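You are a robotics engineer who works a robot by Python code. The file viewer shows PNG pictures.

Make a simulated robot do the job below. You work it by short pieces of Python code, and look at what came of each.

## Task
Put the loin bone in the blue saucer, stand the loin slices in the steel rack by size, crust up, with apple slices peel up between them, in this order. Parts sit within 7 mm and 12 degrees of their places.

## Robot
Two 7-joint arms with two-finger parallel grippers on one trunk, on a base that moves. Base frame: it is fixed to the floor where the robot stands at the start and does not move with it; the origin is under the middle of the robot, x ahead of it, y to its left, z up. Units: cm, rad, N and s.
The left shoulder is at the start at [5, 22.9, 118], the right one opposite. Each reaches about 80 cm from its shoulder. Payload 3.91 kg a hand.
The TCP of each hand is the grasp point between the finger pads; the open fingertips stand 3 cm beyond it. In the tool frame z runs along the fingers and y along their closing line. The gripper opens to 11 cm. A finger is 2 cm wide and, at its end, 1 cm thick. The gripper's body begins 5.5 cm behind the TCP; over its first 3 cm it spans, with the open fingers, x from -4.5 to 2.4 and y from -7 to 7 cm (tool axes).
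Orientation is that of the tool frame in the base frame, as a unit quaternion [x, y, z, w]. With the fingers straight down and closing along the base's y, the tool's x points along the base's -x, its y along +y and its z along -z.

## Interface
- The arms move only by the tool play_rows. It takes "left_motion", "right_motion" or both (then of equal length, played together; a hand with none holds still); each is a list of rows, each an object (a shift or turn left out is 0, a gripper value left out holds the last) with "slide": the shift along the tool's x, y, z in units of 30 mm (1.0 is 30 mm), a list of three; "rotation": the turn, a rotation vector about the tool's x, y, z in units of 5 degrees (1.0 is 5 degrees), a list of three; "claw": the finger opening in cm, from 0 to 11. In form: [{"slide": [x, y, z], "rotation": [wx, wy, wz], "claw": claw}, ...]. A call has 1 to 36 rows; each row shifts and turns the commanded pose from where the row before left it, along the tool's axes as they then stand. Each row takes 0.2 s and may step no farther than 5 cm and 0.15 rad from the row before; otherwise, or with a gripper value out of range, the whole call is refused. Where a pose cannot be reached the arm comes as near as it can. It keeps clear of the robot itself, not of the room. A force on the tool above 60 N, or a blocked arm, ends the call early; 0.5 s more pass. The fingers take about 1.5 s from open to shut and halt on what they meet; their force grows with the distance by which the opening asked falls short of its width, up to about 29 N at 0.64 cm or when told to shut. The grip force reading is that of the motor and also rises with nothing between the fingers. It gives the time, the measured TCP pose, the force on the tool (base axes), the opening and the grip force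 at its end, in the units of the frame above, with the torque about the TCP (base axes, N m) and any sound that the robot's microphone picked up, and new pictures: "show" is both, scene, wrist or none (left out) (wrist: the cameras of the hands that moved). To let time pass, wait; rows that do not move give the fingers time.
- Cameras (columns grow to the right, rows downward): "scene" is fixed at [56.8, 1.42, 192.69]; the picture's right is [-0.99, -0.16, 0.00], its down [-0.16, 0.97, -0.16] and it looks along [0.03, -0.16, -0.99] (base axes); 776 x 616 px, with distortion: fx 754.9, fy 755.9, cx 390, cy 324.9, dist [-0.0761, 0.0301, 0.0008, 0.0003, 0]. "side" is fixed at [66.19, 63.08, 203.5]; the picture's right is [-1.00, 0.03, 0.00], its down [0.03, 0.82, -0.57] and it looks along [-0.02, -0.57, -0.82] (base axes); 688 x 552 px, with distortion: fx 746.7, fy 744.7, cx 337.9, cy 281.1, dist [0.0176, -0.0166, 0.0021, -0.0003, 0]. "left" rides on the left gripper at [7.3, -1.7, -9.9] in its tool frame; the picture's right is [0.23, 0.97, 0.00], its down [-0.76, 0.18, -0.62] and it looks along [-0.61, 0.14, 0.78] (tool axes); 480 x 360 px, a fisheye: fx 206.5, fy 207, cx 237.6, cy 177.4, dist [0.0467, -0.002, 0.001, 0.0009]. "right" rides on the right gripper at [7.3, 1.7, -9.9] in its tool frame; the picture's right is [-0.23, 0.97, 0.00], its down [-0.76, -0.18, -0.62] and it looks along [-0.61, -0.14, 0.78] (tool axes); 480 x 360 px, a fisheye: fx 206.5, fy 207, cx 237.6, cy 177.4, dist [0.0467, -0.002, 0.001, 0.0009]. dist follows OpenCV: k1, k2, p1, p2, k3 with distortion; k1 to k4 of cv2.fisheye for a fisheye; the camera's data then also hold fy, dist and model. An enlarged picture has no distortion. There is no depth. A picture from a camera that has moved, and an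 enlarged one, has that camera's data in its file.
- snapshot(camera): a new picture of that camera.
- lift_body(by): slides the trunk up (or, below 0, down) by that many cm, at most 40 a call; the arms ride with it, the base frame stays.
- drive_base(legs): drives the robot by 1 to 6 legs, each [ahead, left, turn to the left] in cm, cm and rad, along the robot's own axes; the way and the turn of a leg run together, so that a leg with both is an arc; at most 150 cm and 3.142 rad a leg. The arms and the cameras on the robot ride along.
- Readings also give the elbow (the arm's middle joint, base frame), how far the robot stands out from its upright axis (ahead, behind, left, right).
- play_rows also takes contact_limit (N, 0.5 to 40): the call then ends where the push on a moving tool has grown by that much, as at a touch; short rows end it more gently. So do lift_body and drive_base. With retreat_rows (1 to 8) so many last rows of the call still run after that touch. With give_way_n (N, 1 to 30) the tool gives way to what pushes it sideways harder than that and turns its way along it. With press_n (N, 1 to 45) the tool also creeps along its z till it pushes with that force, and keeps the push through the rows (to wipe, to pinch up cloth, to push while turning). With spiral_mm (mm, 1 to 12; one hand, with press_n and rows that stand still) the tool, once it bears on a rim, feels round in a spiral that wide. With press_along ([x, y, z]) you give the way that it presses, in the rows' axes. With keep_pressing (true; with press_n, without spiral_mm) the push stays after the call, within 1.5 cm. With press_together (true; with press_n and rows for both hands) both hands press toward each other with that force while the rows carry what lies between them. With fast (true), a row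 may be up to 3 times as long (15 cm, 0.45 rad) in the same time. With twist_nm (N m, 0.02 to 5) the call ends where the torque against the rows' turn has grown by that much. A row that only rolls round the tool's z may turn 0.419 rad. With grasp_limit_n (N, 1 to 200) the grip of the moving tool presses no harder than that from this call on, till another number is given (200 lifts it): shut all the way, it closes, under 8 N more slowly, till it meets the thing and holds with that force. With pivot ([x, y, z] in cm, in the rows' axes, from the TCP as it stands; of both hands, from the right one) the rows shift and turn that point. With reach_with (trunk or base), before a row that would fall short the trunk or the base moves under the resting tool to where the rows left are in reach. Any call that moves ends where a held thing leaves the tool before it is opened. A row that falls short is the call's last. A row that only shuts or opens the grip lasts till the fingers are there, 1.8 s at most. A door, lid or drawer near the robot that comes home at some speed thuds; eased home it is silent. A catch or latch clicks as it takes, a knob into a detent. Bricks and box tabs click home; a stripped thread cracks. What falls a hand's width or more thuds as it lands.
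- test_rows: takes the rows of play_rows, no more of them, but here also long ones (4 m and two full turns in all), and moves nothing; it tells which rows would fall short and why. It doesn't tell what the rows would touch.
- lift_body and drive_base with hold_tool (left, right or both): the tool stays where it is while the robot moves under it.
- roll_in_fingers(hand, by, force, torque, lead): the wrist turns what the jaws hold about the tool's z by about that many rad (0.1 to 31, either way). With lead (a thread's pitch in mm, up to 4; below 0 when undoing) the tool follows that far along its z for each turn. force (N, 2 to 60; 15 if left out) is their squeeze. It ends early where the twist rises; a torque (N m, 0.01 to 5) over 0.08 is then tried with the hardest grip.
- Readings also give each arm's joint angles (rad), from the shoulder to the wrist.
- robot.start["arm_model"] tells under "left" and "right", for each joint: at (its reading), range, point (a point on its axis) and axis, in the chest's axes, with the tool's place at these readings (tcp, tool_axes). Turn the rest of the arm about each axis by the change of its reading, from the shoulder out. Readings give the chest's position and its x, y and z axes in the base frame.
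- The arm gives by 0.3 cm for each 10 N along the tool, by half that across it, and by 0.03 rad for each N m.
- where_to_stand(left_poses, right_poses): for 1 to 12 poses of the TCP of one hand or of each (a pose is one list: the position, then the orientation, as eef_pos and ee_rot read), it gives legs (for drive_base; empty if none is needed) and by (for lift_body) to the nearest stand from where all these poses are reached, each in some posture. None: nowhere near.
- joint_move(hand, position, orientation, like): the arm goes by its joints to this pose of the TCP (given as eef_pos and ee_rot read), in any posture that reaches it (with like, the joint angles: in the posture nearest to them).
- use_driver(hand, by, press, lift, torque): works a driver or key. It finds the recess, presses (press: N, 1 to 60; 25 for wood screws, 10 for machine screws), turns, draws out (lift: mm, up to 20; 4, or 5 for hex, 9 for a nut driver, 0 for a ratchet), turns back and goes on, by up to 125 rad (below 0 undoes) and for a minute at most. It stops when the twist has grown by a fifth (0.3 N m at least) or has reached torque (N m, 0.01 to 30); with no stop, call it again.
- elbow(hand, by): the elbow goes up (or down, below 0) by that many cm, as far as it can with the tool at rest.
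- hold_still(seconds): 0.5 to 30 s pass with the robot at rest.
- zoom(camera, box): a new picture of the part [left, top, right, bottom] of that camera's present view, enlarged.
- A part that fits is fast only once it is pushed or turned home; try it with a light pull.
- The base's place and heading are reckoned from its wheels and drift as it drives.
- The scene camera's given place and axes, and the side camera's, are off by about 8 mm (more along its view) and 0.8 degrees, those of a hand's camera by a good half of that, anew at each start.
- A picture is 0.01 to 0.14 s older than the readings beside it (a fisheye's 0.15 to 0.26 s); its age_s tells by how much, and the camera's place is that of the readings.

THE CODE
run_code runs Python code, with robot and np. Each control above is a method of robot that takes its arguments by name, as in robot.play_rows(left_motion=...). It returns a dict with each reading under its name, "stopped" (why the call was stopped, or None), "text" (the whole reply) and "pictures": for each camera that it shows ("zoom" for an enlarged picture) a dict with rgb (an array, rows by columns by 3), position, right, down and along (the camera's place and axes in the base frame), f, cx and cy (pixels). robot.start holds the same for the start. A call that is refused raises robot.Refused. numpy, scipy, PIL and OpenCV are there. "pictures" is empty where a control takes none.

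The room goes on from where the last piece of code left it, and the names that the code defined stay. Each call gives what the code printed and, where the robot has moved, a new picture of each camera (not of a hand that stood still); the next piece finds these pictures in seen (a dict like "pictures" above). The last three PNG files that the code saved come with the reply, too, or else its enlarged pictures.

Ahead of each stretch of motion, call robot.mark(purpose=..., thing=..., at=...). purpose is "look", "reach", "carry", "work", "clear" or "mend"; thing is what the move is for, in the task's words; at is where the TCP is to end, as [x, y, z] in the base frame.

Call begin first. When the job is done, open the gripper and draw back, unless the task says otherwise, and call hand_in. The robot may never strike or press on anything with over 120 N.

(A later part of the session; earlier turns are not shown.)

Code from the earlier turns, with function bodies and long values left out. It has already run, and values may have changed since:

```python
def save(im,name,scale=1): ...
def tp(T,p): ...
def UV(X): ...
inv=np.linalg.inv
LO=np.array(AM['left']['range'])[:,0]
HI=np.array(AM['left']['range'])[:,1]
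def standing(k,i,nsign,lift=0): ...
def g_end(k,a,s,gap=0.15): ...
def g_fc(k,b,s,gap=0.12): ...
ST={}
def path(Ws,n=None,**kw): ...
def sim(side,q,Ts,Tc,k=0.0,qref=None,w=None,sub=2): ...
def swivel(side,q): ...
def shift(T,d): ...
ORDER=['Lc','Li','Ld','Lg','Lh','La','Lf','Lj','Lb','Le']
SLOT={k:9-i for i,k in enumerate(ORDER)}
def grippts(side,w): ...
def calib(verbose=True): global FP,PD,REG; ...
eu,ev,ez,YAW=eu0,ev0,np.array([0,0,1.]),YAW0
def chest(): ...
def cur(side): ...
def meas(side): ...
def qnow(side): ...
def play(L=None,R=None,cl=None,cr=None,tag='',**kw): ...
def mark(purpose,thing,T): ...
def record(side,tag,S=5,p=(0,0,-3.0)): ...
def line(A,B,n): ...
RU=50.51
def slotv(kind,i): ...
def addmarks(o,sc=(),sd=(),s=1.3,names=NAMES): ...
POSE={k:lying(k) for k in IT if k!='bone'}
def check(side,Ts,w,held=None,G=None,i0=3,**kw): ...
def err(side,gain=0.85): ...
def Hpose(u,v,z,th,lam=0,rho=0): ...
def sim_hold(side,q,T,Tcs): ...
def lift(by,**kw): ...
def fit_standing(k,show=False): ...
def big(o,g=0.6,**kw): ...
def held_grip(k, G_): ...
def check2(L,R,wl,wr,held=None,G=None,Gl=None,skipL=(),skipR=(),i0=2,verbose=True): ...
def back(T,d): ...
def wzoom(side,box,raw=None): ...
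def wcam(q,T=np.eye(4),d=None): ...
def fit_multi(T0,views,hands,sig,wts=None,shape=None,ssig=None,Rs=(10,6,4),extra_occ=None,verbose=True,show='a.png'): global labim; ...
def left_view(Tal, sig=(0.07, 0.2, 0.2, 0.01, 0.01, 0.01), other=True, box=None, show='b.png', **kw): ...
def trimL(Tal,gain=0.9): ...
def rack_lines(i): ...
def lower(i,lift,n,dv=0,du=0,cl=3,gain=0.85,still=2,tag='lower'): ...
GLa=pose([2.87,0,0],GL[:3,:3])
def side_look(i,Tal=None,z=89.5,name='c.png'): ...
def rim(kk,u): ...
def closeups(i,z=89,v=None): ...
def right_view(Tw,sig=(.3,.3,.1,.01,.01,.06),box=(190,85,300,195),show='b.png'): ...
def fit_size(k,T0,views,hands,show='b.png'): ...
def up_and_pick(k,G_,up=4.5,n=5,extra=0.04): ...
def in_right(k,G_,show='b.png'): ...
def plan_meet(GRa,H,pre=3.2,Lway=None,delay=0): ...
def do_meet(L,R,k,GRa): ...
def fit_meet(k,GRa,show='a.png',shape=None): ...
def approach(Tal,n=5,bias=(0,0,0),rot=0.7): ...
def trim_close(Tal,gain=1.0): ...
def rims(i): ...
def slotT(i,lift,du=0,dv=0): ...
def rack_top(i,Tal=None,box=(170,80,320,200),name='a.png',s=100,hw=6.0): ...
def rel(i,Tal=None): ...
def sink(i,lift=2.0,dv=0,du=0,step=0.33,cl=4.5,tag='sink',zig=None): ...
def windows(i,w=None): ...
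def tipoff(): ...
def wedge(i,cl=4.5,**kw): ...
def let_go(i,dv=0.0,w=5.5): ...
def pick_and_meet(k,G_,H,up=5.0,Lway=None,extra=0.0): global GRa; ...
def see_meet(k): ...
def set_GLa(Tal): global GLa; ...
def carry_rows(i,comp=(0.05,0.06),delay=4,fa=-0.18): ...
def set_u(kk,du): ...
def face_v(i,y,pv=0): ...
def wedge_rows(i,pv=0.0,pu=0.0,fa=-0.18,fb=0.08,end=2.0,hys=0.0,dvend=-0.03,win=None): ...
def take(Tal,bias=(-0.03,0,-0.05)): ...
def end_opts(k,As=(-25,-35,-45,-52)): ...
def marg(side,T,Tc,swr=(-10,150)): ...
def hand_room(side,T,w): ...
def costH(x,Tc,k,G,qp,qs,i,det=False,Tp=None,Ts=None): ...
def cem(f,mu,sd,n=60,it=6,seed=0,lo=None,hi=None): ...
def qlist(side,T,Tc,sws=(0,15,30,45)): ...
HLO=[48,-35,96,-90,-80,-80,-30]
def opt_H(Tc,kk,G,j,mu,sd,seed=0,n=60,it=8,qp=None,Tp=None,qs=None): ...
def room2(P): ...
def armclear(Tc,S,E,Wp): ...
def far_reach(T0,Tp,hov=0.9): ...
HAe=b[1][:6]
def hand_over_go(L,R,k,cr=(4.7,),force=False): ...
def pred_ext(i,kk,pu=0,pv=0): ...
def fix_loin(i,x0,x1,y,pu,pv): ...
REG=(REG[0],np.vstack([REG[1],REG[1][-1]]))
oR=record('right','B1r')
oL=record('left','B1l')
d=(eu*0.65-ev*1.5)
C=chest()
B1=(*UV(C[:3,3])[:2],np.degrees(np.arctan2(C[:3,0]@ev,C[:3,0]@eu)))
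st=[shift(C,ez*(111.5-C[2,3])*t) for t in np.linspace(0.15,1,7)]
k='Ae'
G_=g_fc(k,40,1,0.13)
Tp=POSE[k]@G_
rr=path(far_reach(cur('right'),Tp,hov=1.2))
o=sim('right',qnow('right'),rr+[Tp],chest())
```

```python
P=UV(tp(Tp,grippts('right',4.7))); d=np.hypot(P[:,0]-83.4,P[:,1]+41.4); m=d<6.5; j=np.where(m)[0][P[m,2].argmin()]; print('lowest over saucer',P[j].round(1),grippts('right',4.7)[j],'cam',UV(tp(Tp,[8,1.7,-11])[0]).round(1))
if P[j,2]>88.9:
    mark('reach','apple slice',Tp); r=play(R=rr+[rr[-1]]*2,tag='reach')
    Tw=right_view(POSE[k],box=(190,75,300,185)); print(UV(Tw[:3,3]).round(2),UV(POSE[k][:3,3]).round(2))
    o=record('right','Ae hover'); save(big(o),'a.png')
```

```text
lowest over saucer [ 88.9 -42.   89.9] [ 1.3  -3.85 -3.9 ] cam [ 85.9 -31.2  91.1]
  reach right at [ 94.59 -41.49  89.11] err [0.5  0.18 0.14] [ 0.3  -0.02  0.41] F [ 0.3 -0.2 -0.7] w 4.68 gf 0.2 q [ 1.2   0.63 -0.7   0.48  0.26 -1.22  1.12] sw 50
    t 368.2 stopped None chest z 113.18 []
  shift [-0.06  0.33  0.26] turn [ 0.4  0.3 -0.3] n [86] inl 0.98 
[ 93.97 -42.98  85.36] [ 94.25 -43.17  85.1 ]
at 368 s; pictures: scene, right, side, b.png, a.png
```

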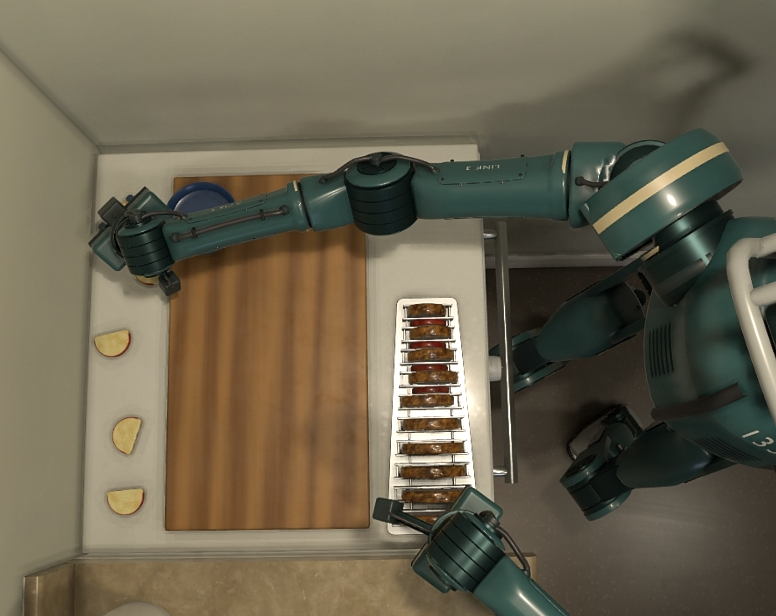

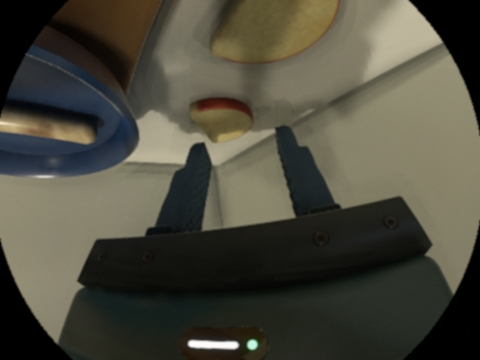

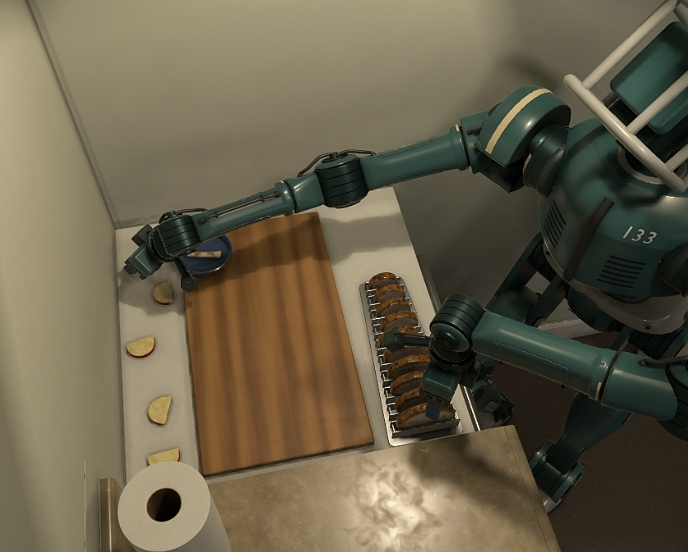

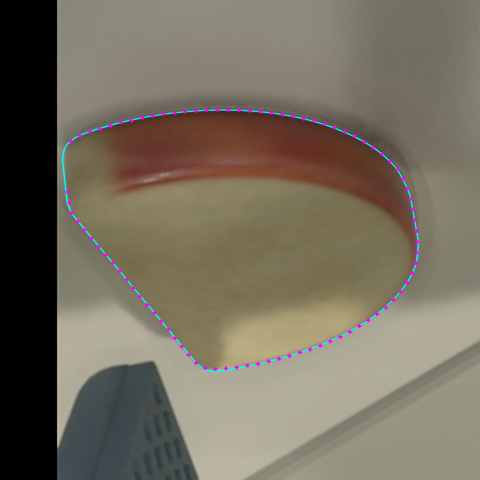

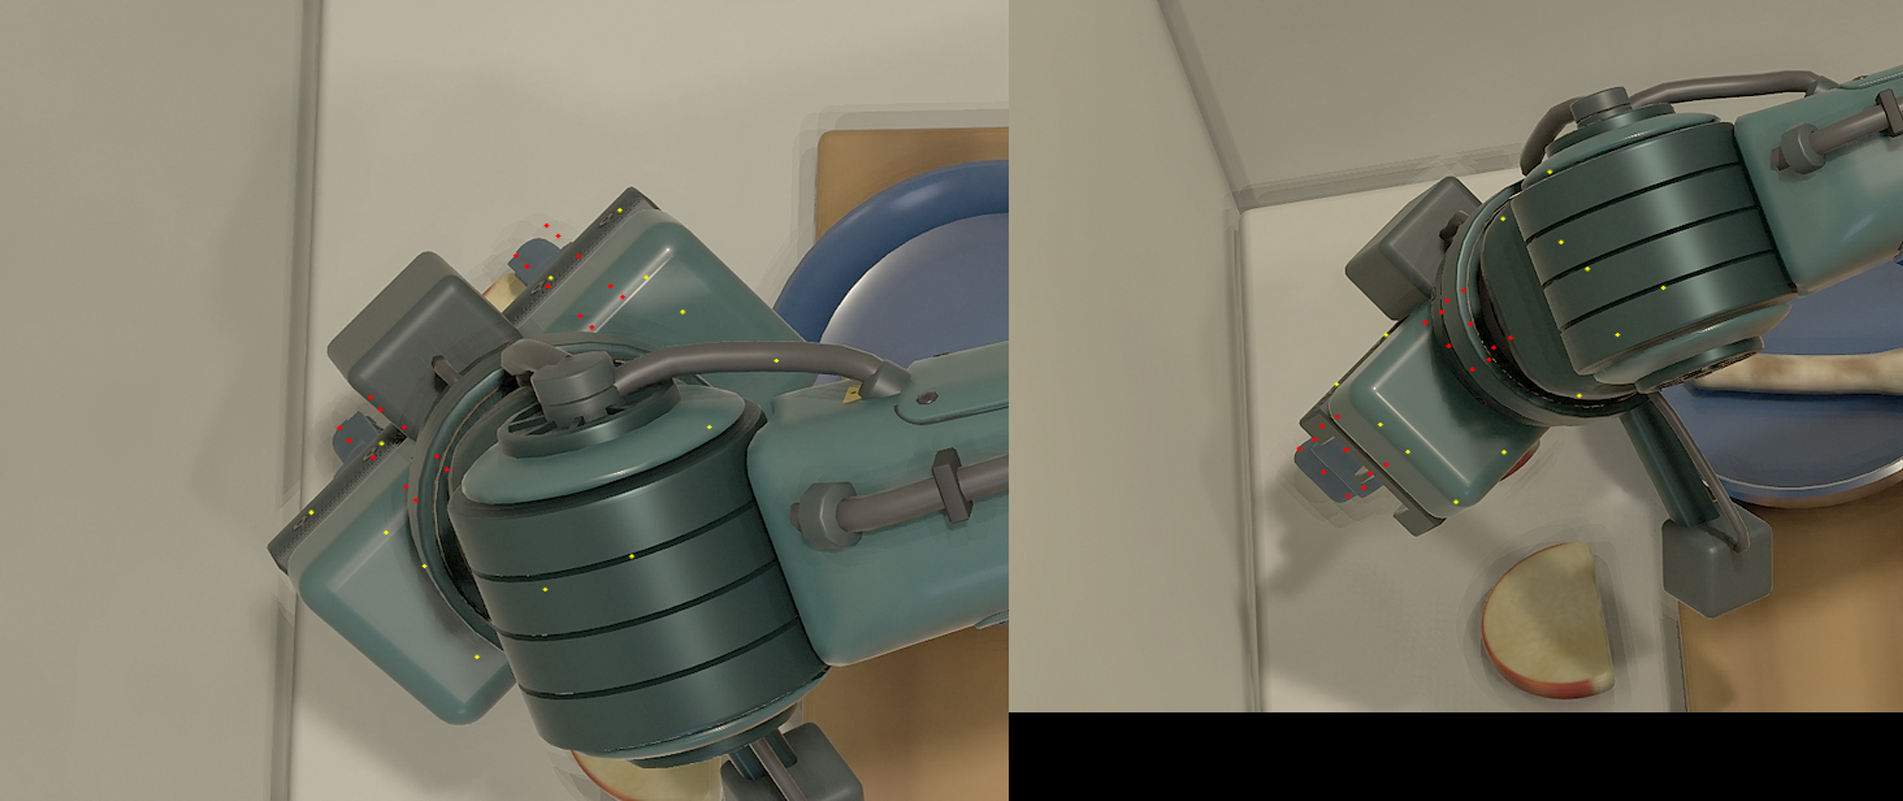

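```python
addmarks(o,sc=[(614,215),(540,291),(372,452),(301,520)]); calib()
SHAPE0=[5.34,3.54,0.82,0.81,0.17,0.33]
def lying_view(k,box=(190,75,300,185),T0=None):
    q=wzoom('right',list(box)); T=meas('right'); T0=POSE[k] if T0 is None else T0
    Tw=fit_multi(T0,[wcam(q,T)],[('right',T,ST['right_width'])],(.3,.3,.12,.003,.003,.06),shape=SHAPE0,Rs=(16,8,4),show='b.png'); print('  seen-model',UV(Tw[:3,3]-T0[:3,3]).round(2)); return Tw
Tw=lying_view(k); print(err('right',1).round(2))
```

```text
{'scene': ['B-', 'A-', 'A+', 'B+'], 'sidec': []}
g [0.002 0.255 0.001 0.   ] sd [0.001 0.059 0.001 0.001]
e [[0.1206, 0.2656, 0.0004], [0.3382, 1.0982, 0.0182], [0.1367, 0.1334, -0.0021], [-0.1132, 1.3179, 0.0253]] sd [0.045 0.054 0.002]
fp [ 2.33   2.519  4.6   -6.413  2.459  0.646 -8.794  0.545  1.628 -4.879  1.002]
   after drive 2 R [-0.02  0.02 -0.02] [-0.01 -0.04  0.02]
   after drive 2 L [-0.01 -0.03  0.01] [-0.02  0.   -0.09]
   Ad hover [0.03 0.01 0.01] [ 0.    0.02 -0.08]
   B1r [-0.02 -0.05  0.01] [ 0.05 -0.01  0.  ]
   B1l [ 0.01  0.02 -0.01] [-0.02  0.01 -0.  ]
   Ae hover [0.01 0.02 0.01] [ 0.01 -0.01 -0.08]
  big: [('s', 'scene', 'to+', array([-5.9, -1.8])), ('Ae hover', 'scene', 'B-', array([-3.5,  2.4])), ('Ae hover', 'scene', 'A-', array([ 0.3, -3.9]))]
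  shift [ 0.15 -0.02  0.08] turn [-0.   0.   0.2] n [85] inl 0.99 
  seen-model [0.11 0.09 0.08]
[0.46 0.27 0.14]
at 368 s; pictures: b.png
```

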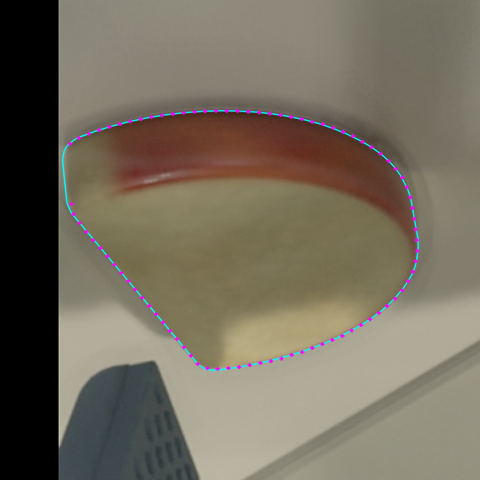

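```python
def down_on(Tw,G_,gain=0.7,n=4,extra=0.0,up=None):
    Tg=shift(Tw@G_,-err('right',gain)+ez*extra); T0=cur('right'); R=line(T0,Tg,n); lat=(Tg[:3,3]-T0[:3,3])*[1,1,0]
    for j,f in enumerate((0.5,0.35,0.15)[:n-1]): R[j]=shift(R[j],lat*f)
    mark('reach','apple slice',Tg); L=line(cur('left'),shift(cur('left'),ez*up),n)+[shift(cur('left'),ez*up)]*2 if up else None
    r=play(L=L,R=R+[Tg]*2,tag='down',contact_limit=3.5)
    d=inv(Tw@G_)@meas('right'); print('  off grasp (tool)',d[:3,3].round(2),'z %.2f'%(meas('right')[2,3]-(Tw@G_)[2,3])); return r
r=down_on(Tw,G_); Tw=lying_view(k,box=(190,85,300,195),T0=Tw); print((inv(Tw@G_)@meas('right'))[:3,3].round(2))
```

```text
down right at [ 94.26 -41.61  87.79] err [0.41 0.09 0.04] [0.28 0.06 0.44] F [ 0.3  0.2 -0.3] w 4.68 gf 0.1 q [ 1.15  0.65 -0.69  0.53  0.26 -1.22  1.14] sw 52
    t 369.6 stopped None chest z 113.18 []
  off grasp (tool) [-0.02  0.02  0.09] z -0.06
  shift [-0.11  0.03 -0.1 ] turn [ 0.   0.1 -0.6] n [90] inl 0.97 
  seen-model [-0.1  -0.05 -0.1 ]
[-0.1   0.11  0.02]
at 370 s; pictures: scene, right, side, b.png
```

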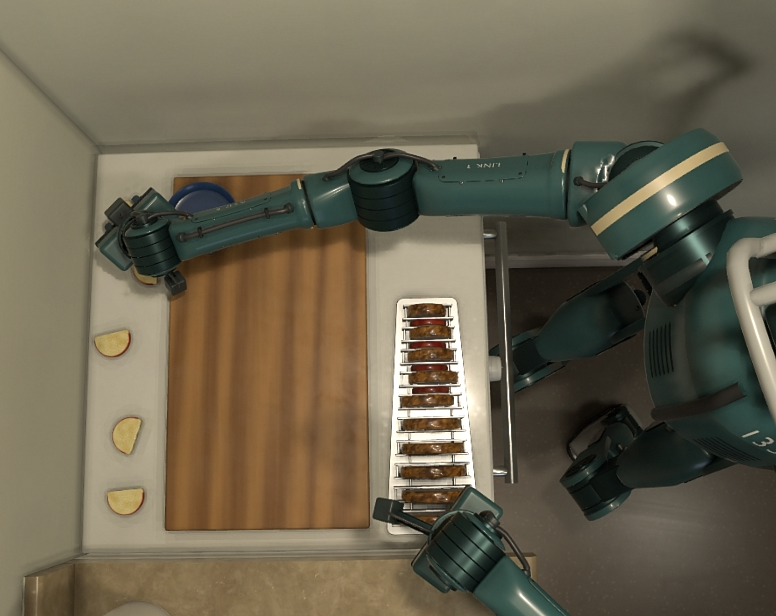

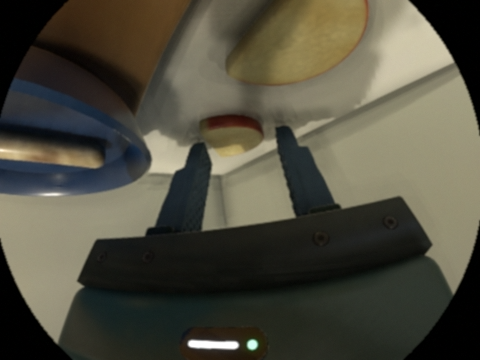

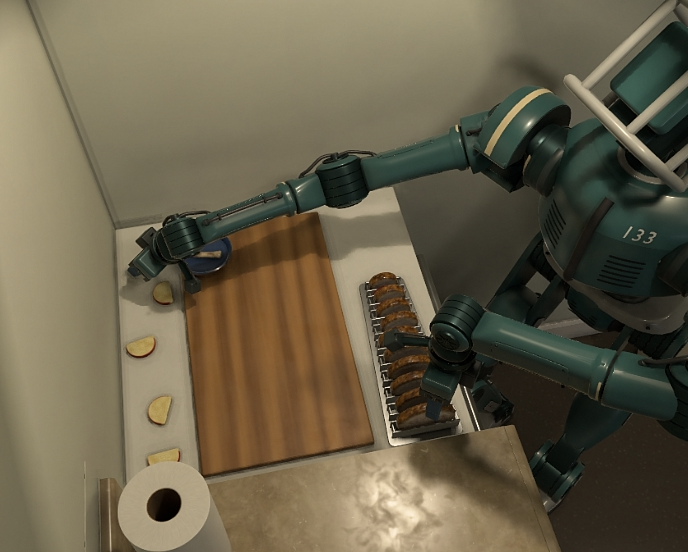

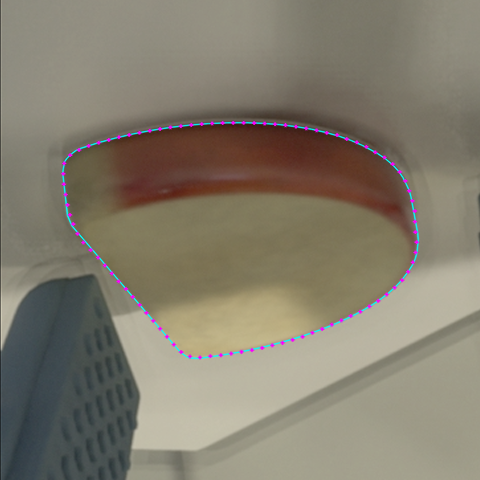

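```python
r=play(R=[cur('right')]*3,cr=[0],grasp_limit_n=7,tag='close')
Tar=in_right(k,G_); GRa=held_grip(k,G_); print((inv(Tar)@inv(GRa)).round(2))
i=4; Tc=chest(); qs=sim('left',qnow('left'),path([cur('left'),slotT(i,9),slotT(i,1.9)]),Tc)[-1][0]; print(qs.round(2))
HLO[2]=99.5
b=opt_H(Tc,k,GRa,i,[70,1,101,68,42,-20,33],[3,3,2,12,12,12,1],it=7,n=50,qp=qnow('right'),Tp=cur('right'),qs=qs); H=Hpose(*b[1][:6])
L,R=plan_meet(GRa,H); print(check2(L,R,6.4,3.45,held=k,G=GRa))
```

```text
close right at [ 94.25 -41.62  87.83] err [0.4  0.09 0.08] [0.32 0.06 0.41] F [-0.3  0.4 -0.2] w 3.43 gf 4.2 q [ 1.15  0.65 -0.69  0.53  0.26 -1.23  1.14] sw 51
    t 371.2 stopped None chest z 113.18 []
  shift [ 0.    0.09 -0.03] turn [-0.7  0.8 -0.2] n [86] inl 0.94 
[[ 1.   -0.   -0.01 -0.01]
 [ 0.    1.   -0.01 -0.09]
 [ 0.01  0.01  1.    0.02]
 [ 0.    0.    0.    1.  ]]
[ 1.75 -0.21 -1.86  1.38 -1.33  1.29 -0.57]
Ae sw 33
  H [ 68.3   4.2  99.5  74.9  37.2 -29.7] tot 8.98 hg 1.1 hr 6.0 ag 3.5 | R c 3.1 m 0.25 room 2.7 n 13 [ 1.2   0.28 -0.38  1.05  1.28 -1.75  0.53] 26 | L c 1.5 m 0.19/0.54 room 13.1 n 10 [ 1.58  0.09 -1.52  0.76 -0.94  1.13 -0.45] 87
   left n 24 step [1.63 0.07] err 0.0 lim j2 0.56 room 17.8 dq 0.08 sw 90 [ 1.63  0.16 -1.55  0.81 -0.89  1.16 -0.44] [('Li', 4.54, 2), ('Lc', 4.58, 2), ('room', 5.38, 2)]
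   right n 19 step [3.6  0.12] err 0.0 lim j6 0.25 room 2.7 dq 0.15 sw 27 [ 1.16  0.23 -0.41  1.05  1.25 -1.69  0.52] [('held/saucer', 1.62, 2), ('saucer', 2.22, 3), ('held/Af', 2.45, 2)]
   hands [3.5 1.8 1.6 1.6 1.6 1.6 1.6 1.6] min 1.6 arms 4.6 every row is in reach
True
at 371 s; pictures: scene, right, side, b.png
```

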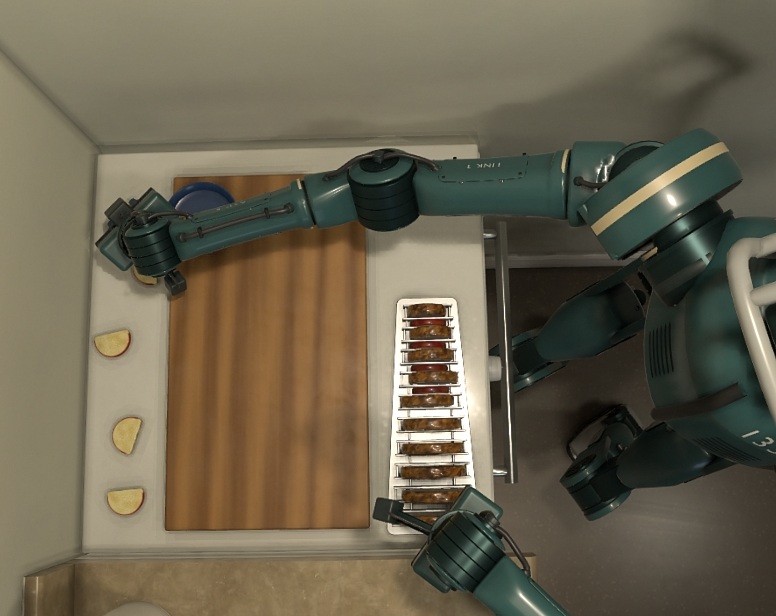

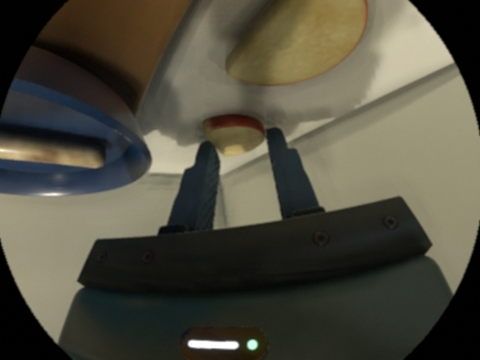

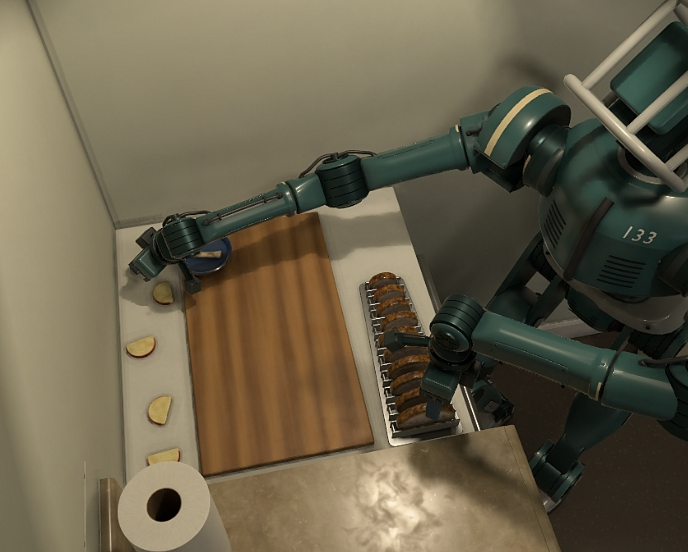

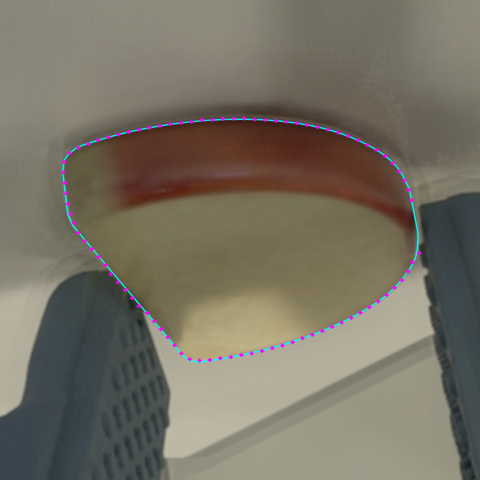

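```python
o=sim('right',qnow('right'),R,chest()); print([(UV(a[2]).round().astype(int).tolist(),round(a[3],1)) for a in o][::2])
print([UV(T[:3,3]).round(1).tolist() for T in L[::3]])
```

```text
[([56, -41, 103], np.float64(6.4)), ([56, -43, 103], np.float64(4.4)), ([55, -44, 103], np.float64(2.7)), ([55, -44, 102], np.float64(3.0)), ([55, -42, 102], np.float64(4.7)), ([56, -40, 102], np.float64(7.3)), ([56, -36, 102], np.float64(7.3)), ([56, -33, 102], np.float64(5.2)), ([55, -29, 102], np.float64(4.8)), ([55, -27, 102], np.float64(5.0))]
[[48.9, 2.4, 99.6], [50.5, 3.3, 100.5], [54.1, 5.6, 102.4], [57.9, 7.9, 104.5], [61.6, 10.1, 106.5], [64.5, 10.2, 106.2], [65.8, 8.4, 104.2], [66.0, 8.0, 103.7]]
at 371 s; pictures: none, as the robot has not moved
```

```python
mark('carry','apple slice',R[-1]); r=play(L=L,R=R,tag='meet')
if not r['stopped']: Tal=see_meet(k)
```

```text
meet left at [ 66.15   7.95 103.67] err [ 0.15 -0.03 -0.08] [ 0.29  0.39 -0.2 ] F [ 0.4 -0.4  0.6] w 6.37 gf 0.0 q [ 1.62  0.13 -1.52  0.76 -0.91  1.18 -0.45] sw 88
  meet right at [ 69.35   3.26 102.43] err [-0.05 -0.09  0.2 ] [ 0.07 -0.13  0.49] F [ 0.7 -0.3 -0.1] w 3.4 gf 4.3 q [ 1.17  0.24 -0.43  1.03  1.27 -1.68  0.51] sw 28
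    t 376.1 stopped None chest z 113.27 []
  shift [ 0.01  0.15 -0.  ] turn [-0.5  0.5 -0.1] n [87] inl 0.97 
  shift [ 0.   -0.07 -0.  ] turn [-0.1  0.4 -0.2] n [51] inl 0.96 
[0.07 0.42 5.91] [0.07 0.35 5.9 ] [0.  1.8 0.4] left err (tool) [ 0.08 -0.09  0.13]
at 376 s; pictures: scene, right, left, side, b.png, a.png
```

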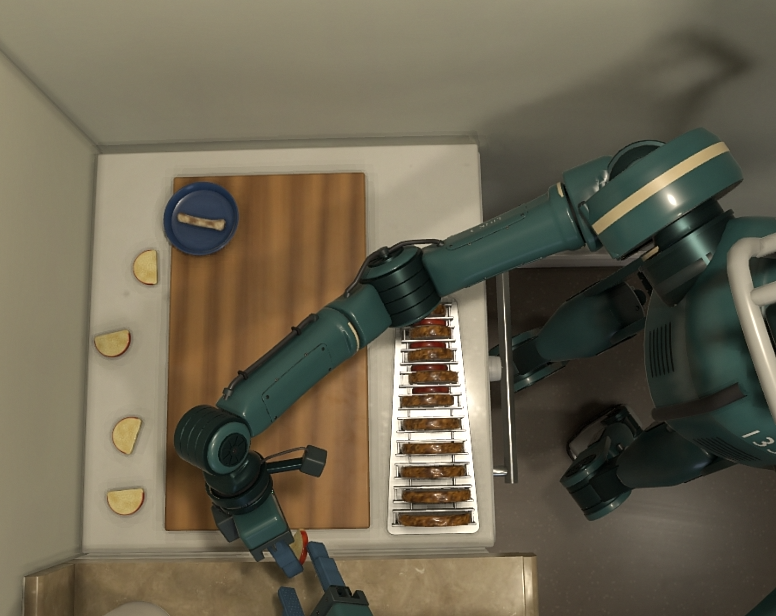

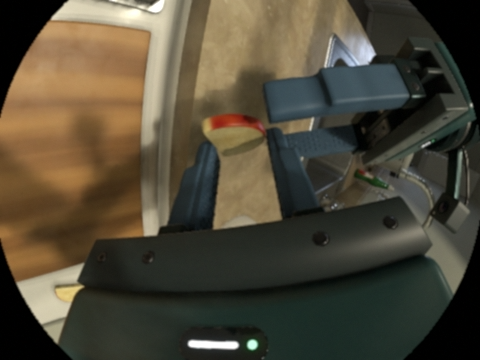

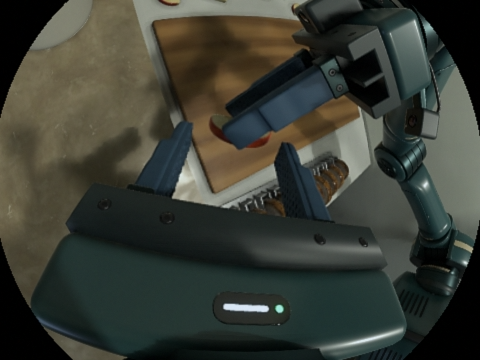

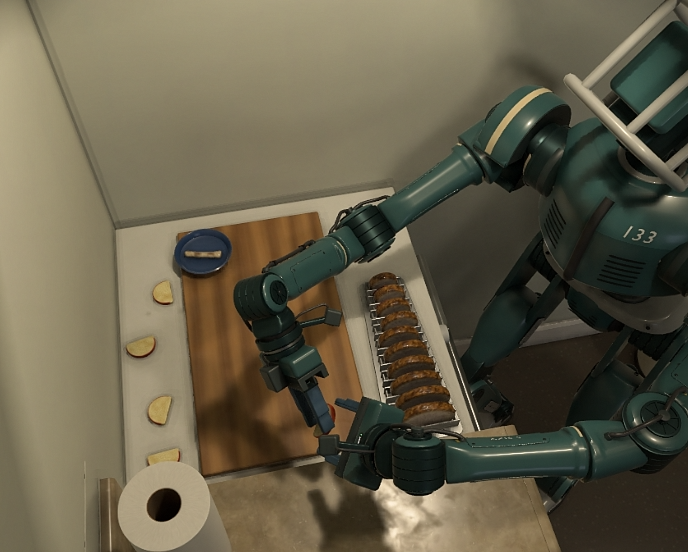

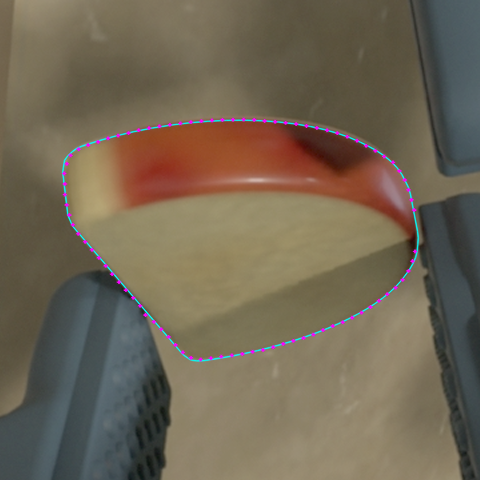

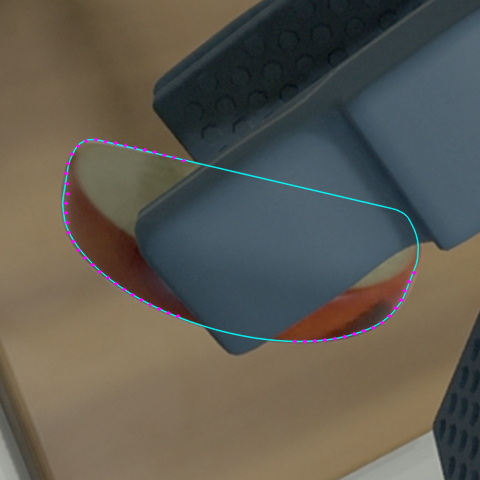

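```python
Tal=take(Tal,bias=(0,0,-0.12))
```

```text
approach left at [ 67.16   5.7  101.59] err [ 0.17 -0.07 -0.07] [ 0.26  0.5  -0.44] F [ 0.4  0.1 -0.3] w 6.37 gf 0.0 q [ 1.58  0.09 -1.52  0.75 -0.92  1.12 -0.46] sw 88
    t 378.2 stopped None chest z 113.27 []
  moved (tool) [0.02 0.37 3.2 ] asked [-0.04  0.35  3.18]
  shift [-0.04 -0.01 -0.01] turn [ 0.4  0.4 -0.2] n [43] inl 0.81 
  in left hand: off-plane -0.01 along -0.04 past 0.25 tilt [-0.   1.1 -0.4]
  close left at [ 67.08   5.71 101.57] err [ 0.15 -0.15 -0.11] [ 0.23  0.03 -0.2 ] F [-0.5 -0.   0.3] w 5.16 gf 5.0 q [ 1.58  0.1  -1.53  0.78 -0.93  1.1  -0.45] sw 88
    t 379.7 stopped None chest z 113.27 []
  shift [-0.04  0.09  0.04] turn [-0.4  0.2 -0. ] n [38] inl 0.87 
  in left hand: off-plane 0.09 along 0.04 past 0.19 tilt [-0.2  0.8 -0.1]
at 380 s; pictures: scene, left, side, b.png
```

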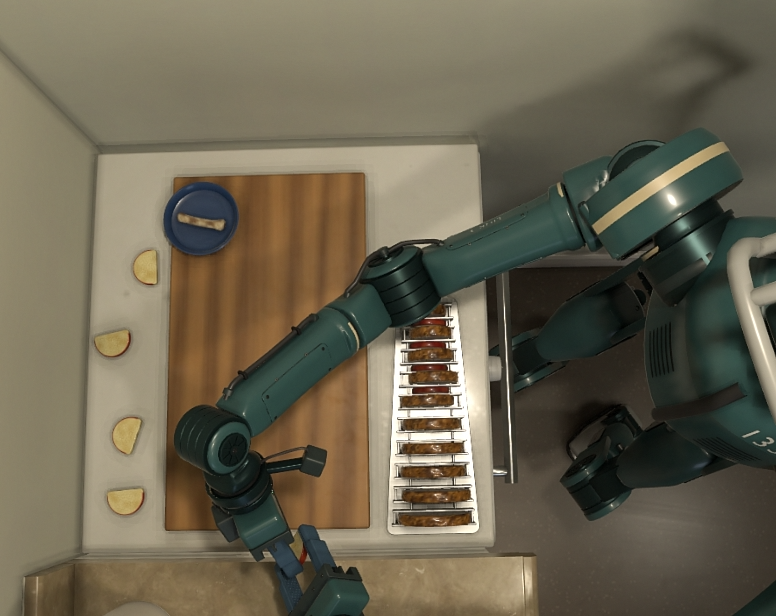

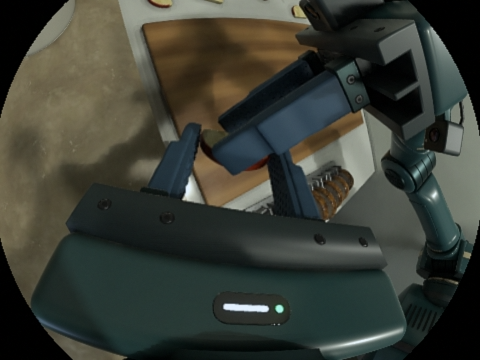

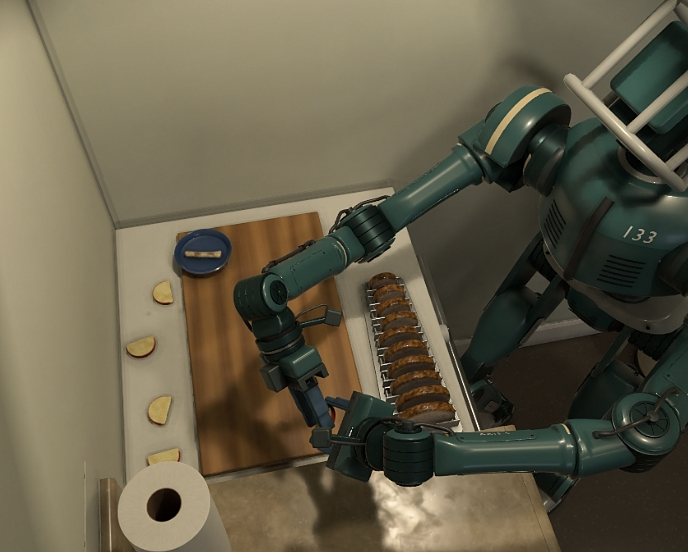

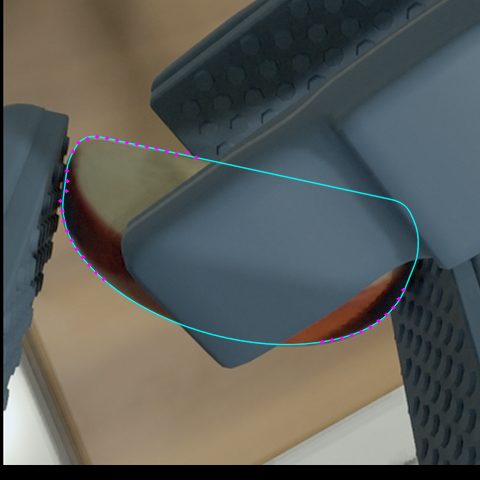

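```python
set_GLa(Tal); i=4
for kk in('Le','Lb','Lj','Lf','La','Lh','Lg','Ld','Li','Lc'):
    if kk not in('Le','Lb'): POSE[kk]=fit_standing(kk)
print(windows(i,2.53))
def far_ways(kk,G,T0=None,out=4.0,hov=1.2):
    T0=cur('right') if T0 is None else T0; B=back(T0,out); return [T0,(back(T0,out*0.5),0.7)]+far_reach(B,POSE[kk]@G,hov)
for kk,G,w in(('Af',g_end('Af',-25,1,0.13),6.4),('Ag',g_fc('Ag',38,1,0.13),4.7)):
    R=path(far_ways(kk,G)); L=carry_rows(i,delay=5); print(kk,check2(L,R,5.2,[4.4]*5+[w]*40,held=k,Gl=GLa))
```

```text
Lj 48 60   centre off [-0.1   0.01  0.04] tilt [ 0.  -0.2  0.8] bottom off u,v [-0.09  0.01] above dividers -2.29
Lf 61 63   centre off [-0.43 -0.06  0.03] tilt [ 0.  -0.3 -0. ] bottom off u,v [-0.42 -0.06] above dividers -2.30
La 67 71   centre off [ 0.48 -0.03 -0.07] tilt [ 0.  -0.4  0.7] bottom off u,v [ 0.5  -0.03] above dividers -2.40
Lh 69 73   centre off [ 0.03  0.01 -0.06] tilt [ 0.  -0.2 -0.2] bottom off u,v [0.05 0.01] above dividers -2.39
Lg 73 108   centre off [-0.03  0.11  0.05] tilt [ 0.  -0.1 -0.1] bottom off u,v [-0.03  0.11] above dividers -2.28
Ld 65 68   centre off [0.01 0.07 0.  ] tilt [-0.  -0.4 -0.1] bottom off u,v [0.03 0.07] above dividers -2.32
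Li 63 69   centre off [-0.36  0.08 -0.02] tilt [-0.1 -0.5  0.1] bottom off u,v [-0.33  0.08] above dividers -2.35
Lc 56 63   centre off [ 0.   -0.03 -0.02] tilt [-0.  -0.4 -0.1] bottom off u,v [ 0.03 -0.03] above dividers -2.35
(np.float64(0.58), np.float64(0.45), np.float64(5.49), np.float64(6.18))
   left n 21 step [2.32 0.13] err 0.0 lim j2 0.19 room 16.2 dq 0.06 sw 112 [ 1.82 -0.21 -1.81  1.35 -1.26  1.35 -0.6 ] [('held/La', 0.48, 20), ('held/Lh', 0.55, 19), ('Lh', 0.67, 20)]
   right n 18 step [3.64 0.09] err 0.0 lim j6 0.25 room 1.8 dq 0.06 sw 51 [ 1.01  0.8  -0.56  0.9   0.77 -1.33  0.3 ] [('Af', 0.79, 20), ('room', 1.33, 20), ('saucer', 1.84, 17)]
   hands [22.5 22.7 22.9 23.4 23.8 23.9 23.9 24. ] min 0.9 arms 4.0 every row is in reach
Af True
   left n 21 step [2.32 0.13] err 0.0 lim j2 0.19 room 16.2 dq 0.06 sw 112 [ 1.82 -0.21 -1.81  1.35 -1.26  1.35 -0.6 ] [('held/La', 0.48, 20), ('held/Lh', 0.55, 19), ('Lh', 0.67, 20)]
   right n 16 step [3.72 0.11] err 0.0 lim j6 0.28 room 5.3 dq 0.10 sw 47 [ 1.14  0.55 -0.64  0.64  0.66 -1.    0.24] [('Ag', 0.83, 20), ('room', 1.33, 20), ('board', 4.32, 20)]
   hands [18.8 19.1 19.9 21.3 21.7 21.7 21.7 21.7] min 0.9 arms 4.0 every row is in reach
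Ag True
at 380 s; pictures: scene, side, 894_zoom.png, 895_zoom.png, 896_zoom.png
```

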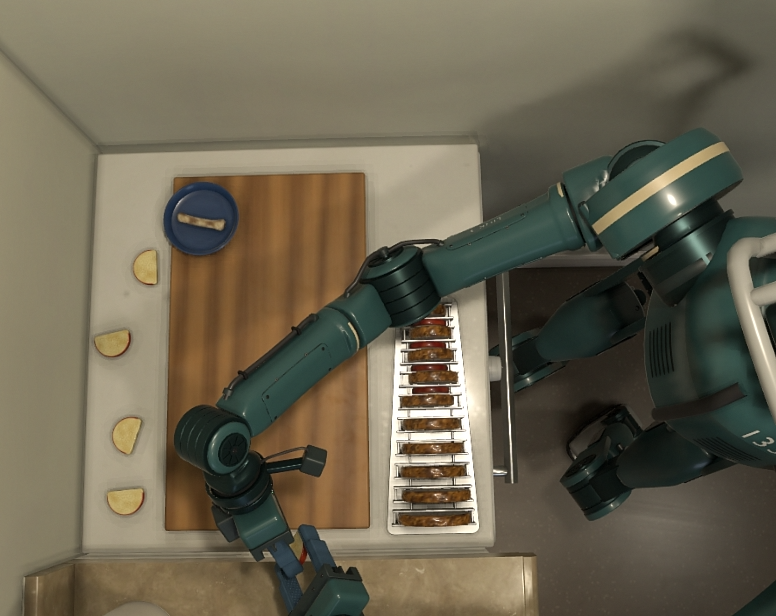

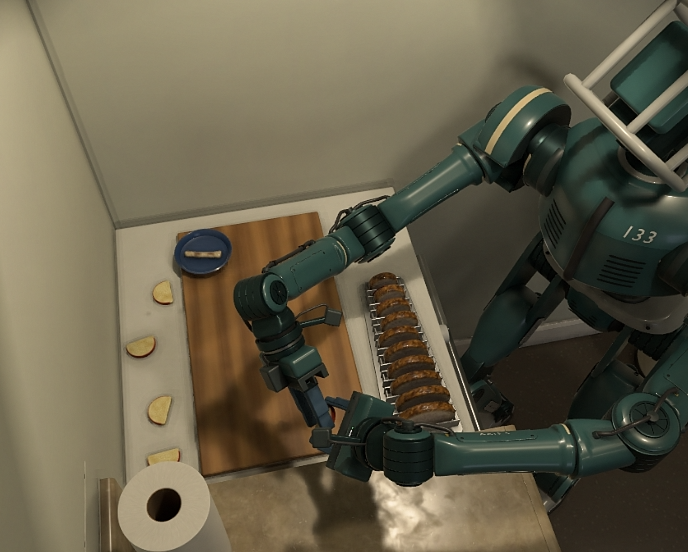

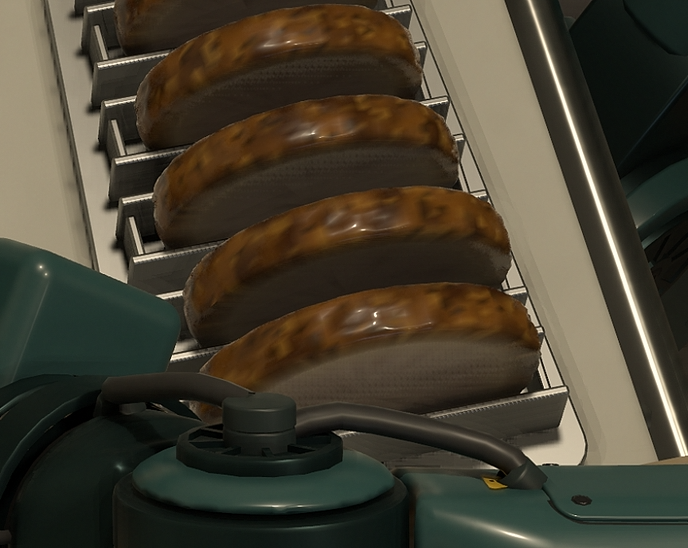

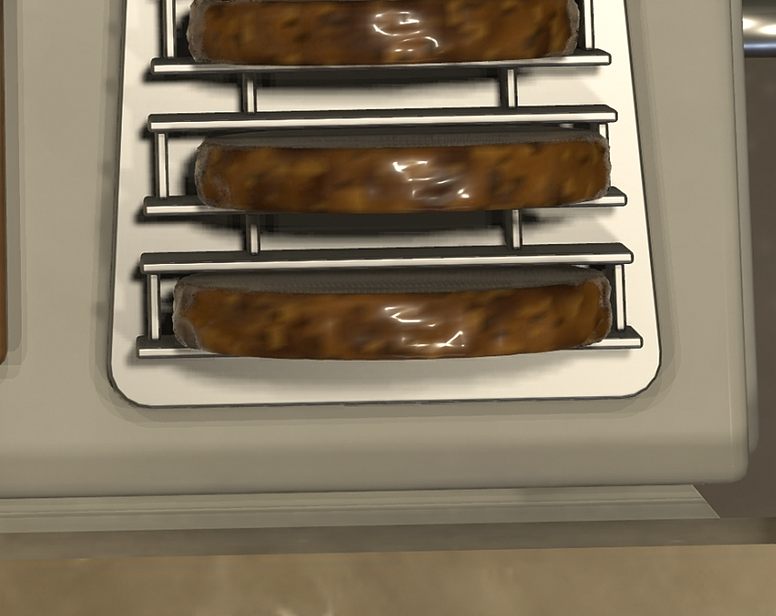

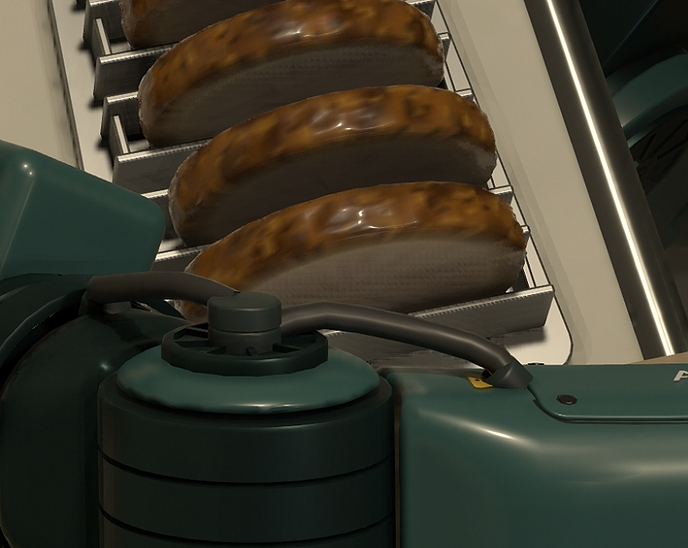

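```python
for kk in ORDER:
    p=UV(POSE[kk][:3,3]); POSE[kk]=shift(standing(kk,SLOT[kk],-1),eu*(p[0]-RU)+ev*(p[1]-slotv('L',SLOT[kk])))
print(windows(i,2.53))
kn='Ag'; Gn=g_fc(kn,38,1,0.13); R=path(far_ways(kn,Gn)); L=carry_rows(i,comp=(-0.1,0),delay=5)
r=hand_over_go(L,R,k)
if r: rack_top(i,hw=6.5); Tal=left_view(inv(GLa),other=False); closeups(i,92)
```

```text
(np.float64(0.58), np.float64(0.45), np.float64(5.55), np.float64(6.24))
   left n 23 step [2.33 0.13] err 0.0 lim j2 0.19 room 16.2 dq 0.07 sw 112 [ 1.82 -0.21 -1.81  1.36 -1.26  1.35 -0.59] [('held/La', 0.42, 22), ('held/Lh', 0.62, 22), ('Lh', 0.73, 20)]
   right n 16 step [3.72 0.11] err 0.0 lim j6 0.28 room 5.3 dq 0.10 sw 47 [ 1.14  0.55 -0.64  0.64  0.66 -1.    0.24] [('Ag', 0.83, 22), ('room', 1.33, 22), ('board', 4.32, 22)]
   hands [20.  21.3 21.8 21.9 21.9 21.9 21.9 21.9] min 0.9 arms 4.0 every row is in reach
  right open right at [ 69.34   3.27 102.46] err [-0.07 -0.08  0.22] [ 0.09 -0.17  0.52] F [0.3 0.  0.3] w 4.33 gf 0.2 q [ 1.17  0.24 -0.43  1.03  1.27 -1.68  0.51] sw 28
    t 380.6 stopped None chest z 113.27 []
  carry left at [ 51.09 -12.66  94.97] err [ 0.18 -0.09 -0.02] [-0.    0.01  0.12] F [-0.1  0.3  0.1] w 5.07 gf 6.0 q [ 1.83 -0.22 -1.81  1.35 -1.25  1.35 -0.6 ] sw 112
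  carry right at [ 95.8  -23.58  89.19] err [ 0.16 -0.03  0.18] [ 0.29 -0.12  0.51] F [ 0.  -0.3  0.1] w 4.72 gf 0.0 q [ 1.15  0.55 -0.62  0.61  0.66 -0.99  0.21] sw 45
    t 385.3 stopped None chest z 113.26 []
  rel (du,dv,lift) [ 0.53 -0.32  6.1 ] tilt [-0.   0.   0.1]
  shift [ 0.02 -0.06  0.02] turn [-0.2  1.1  0.4] n [80] inl 0.76 
  in left hand: off-plane 0.07 along -0.06 past 0.15 tilt [0.4 1.1 0.2]
at 385 s; pictures: scene, right, left, side, a.png, b.png, c.png
```

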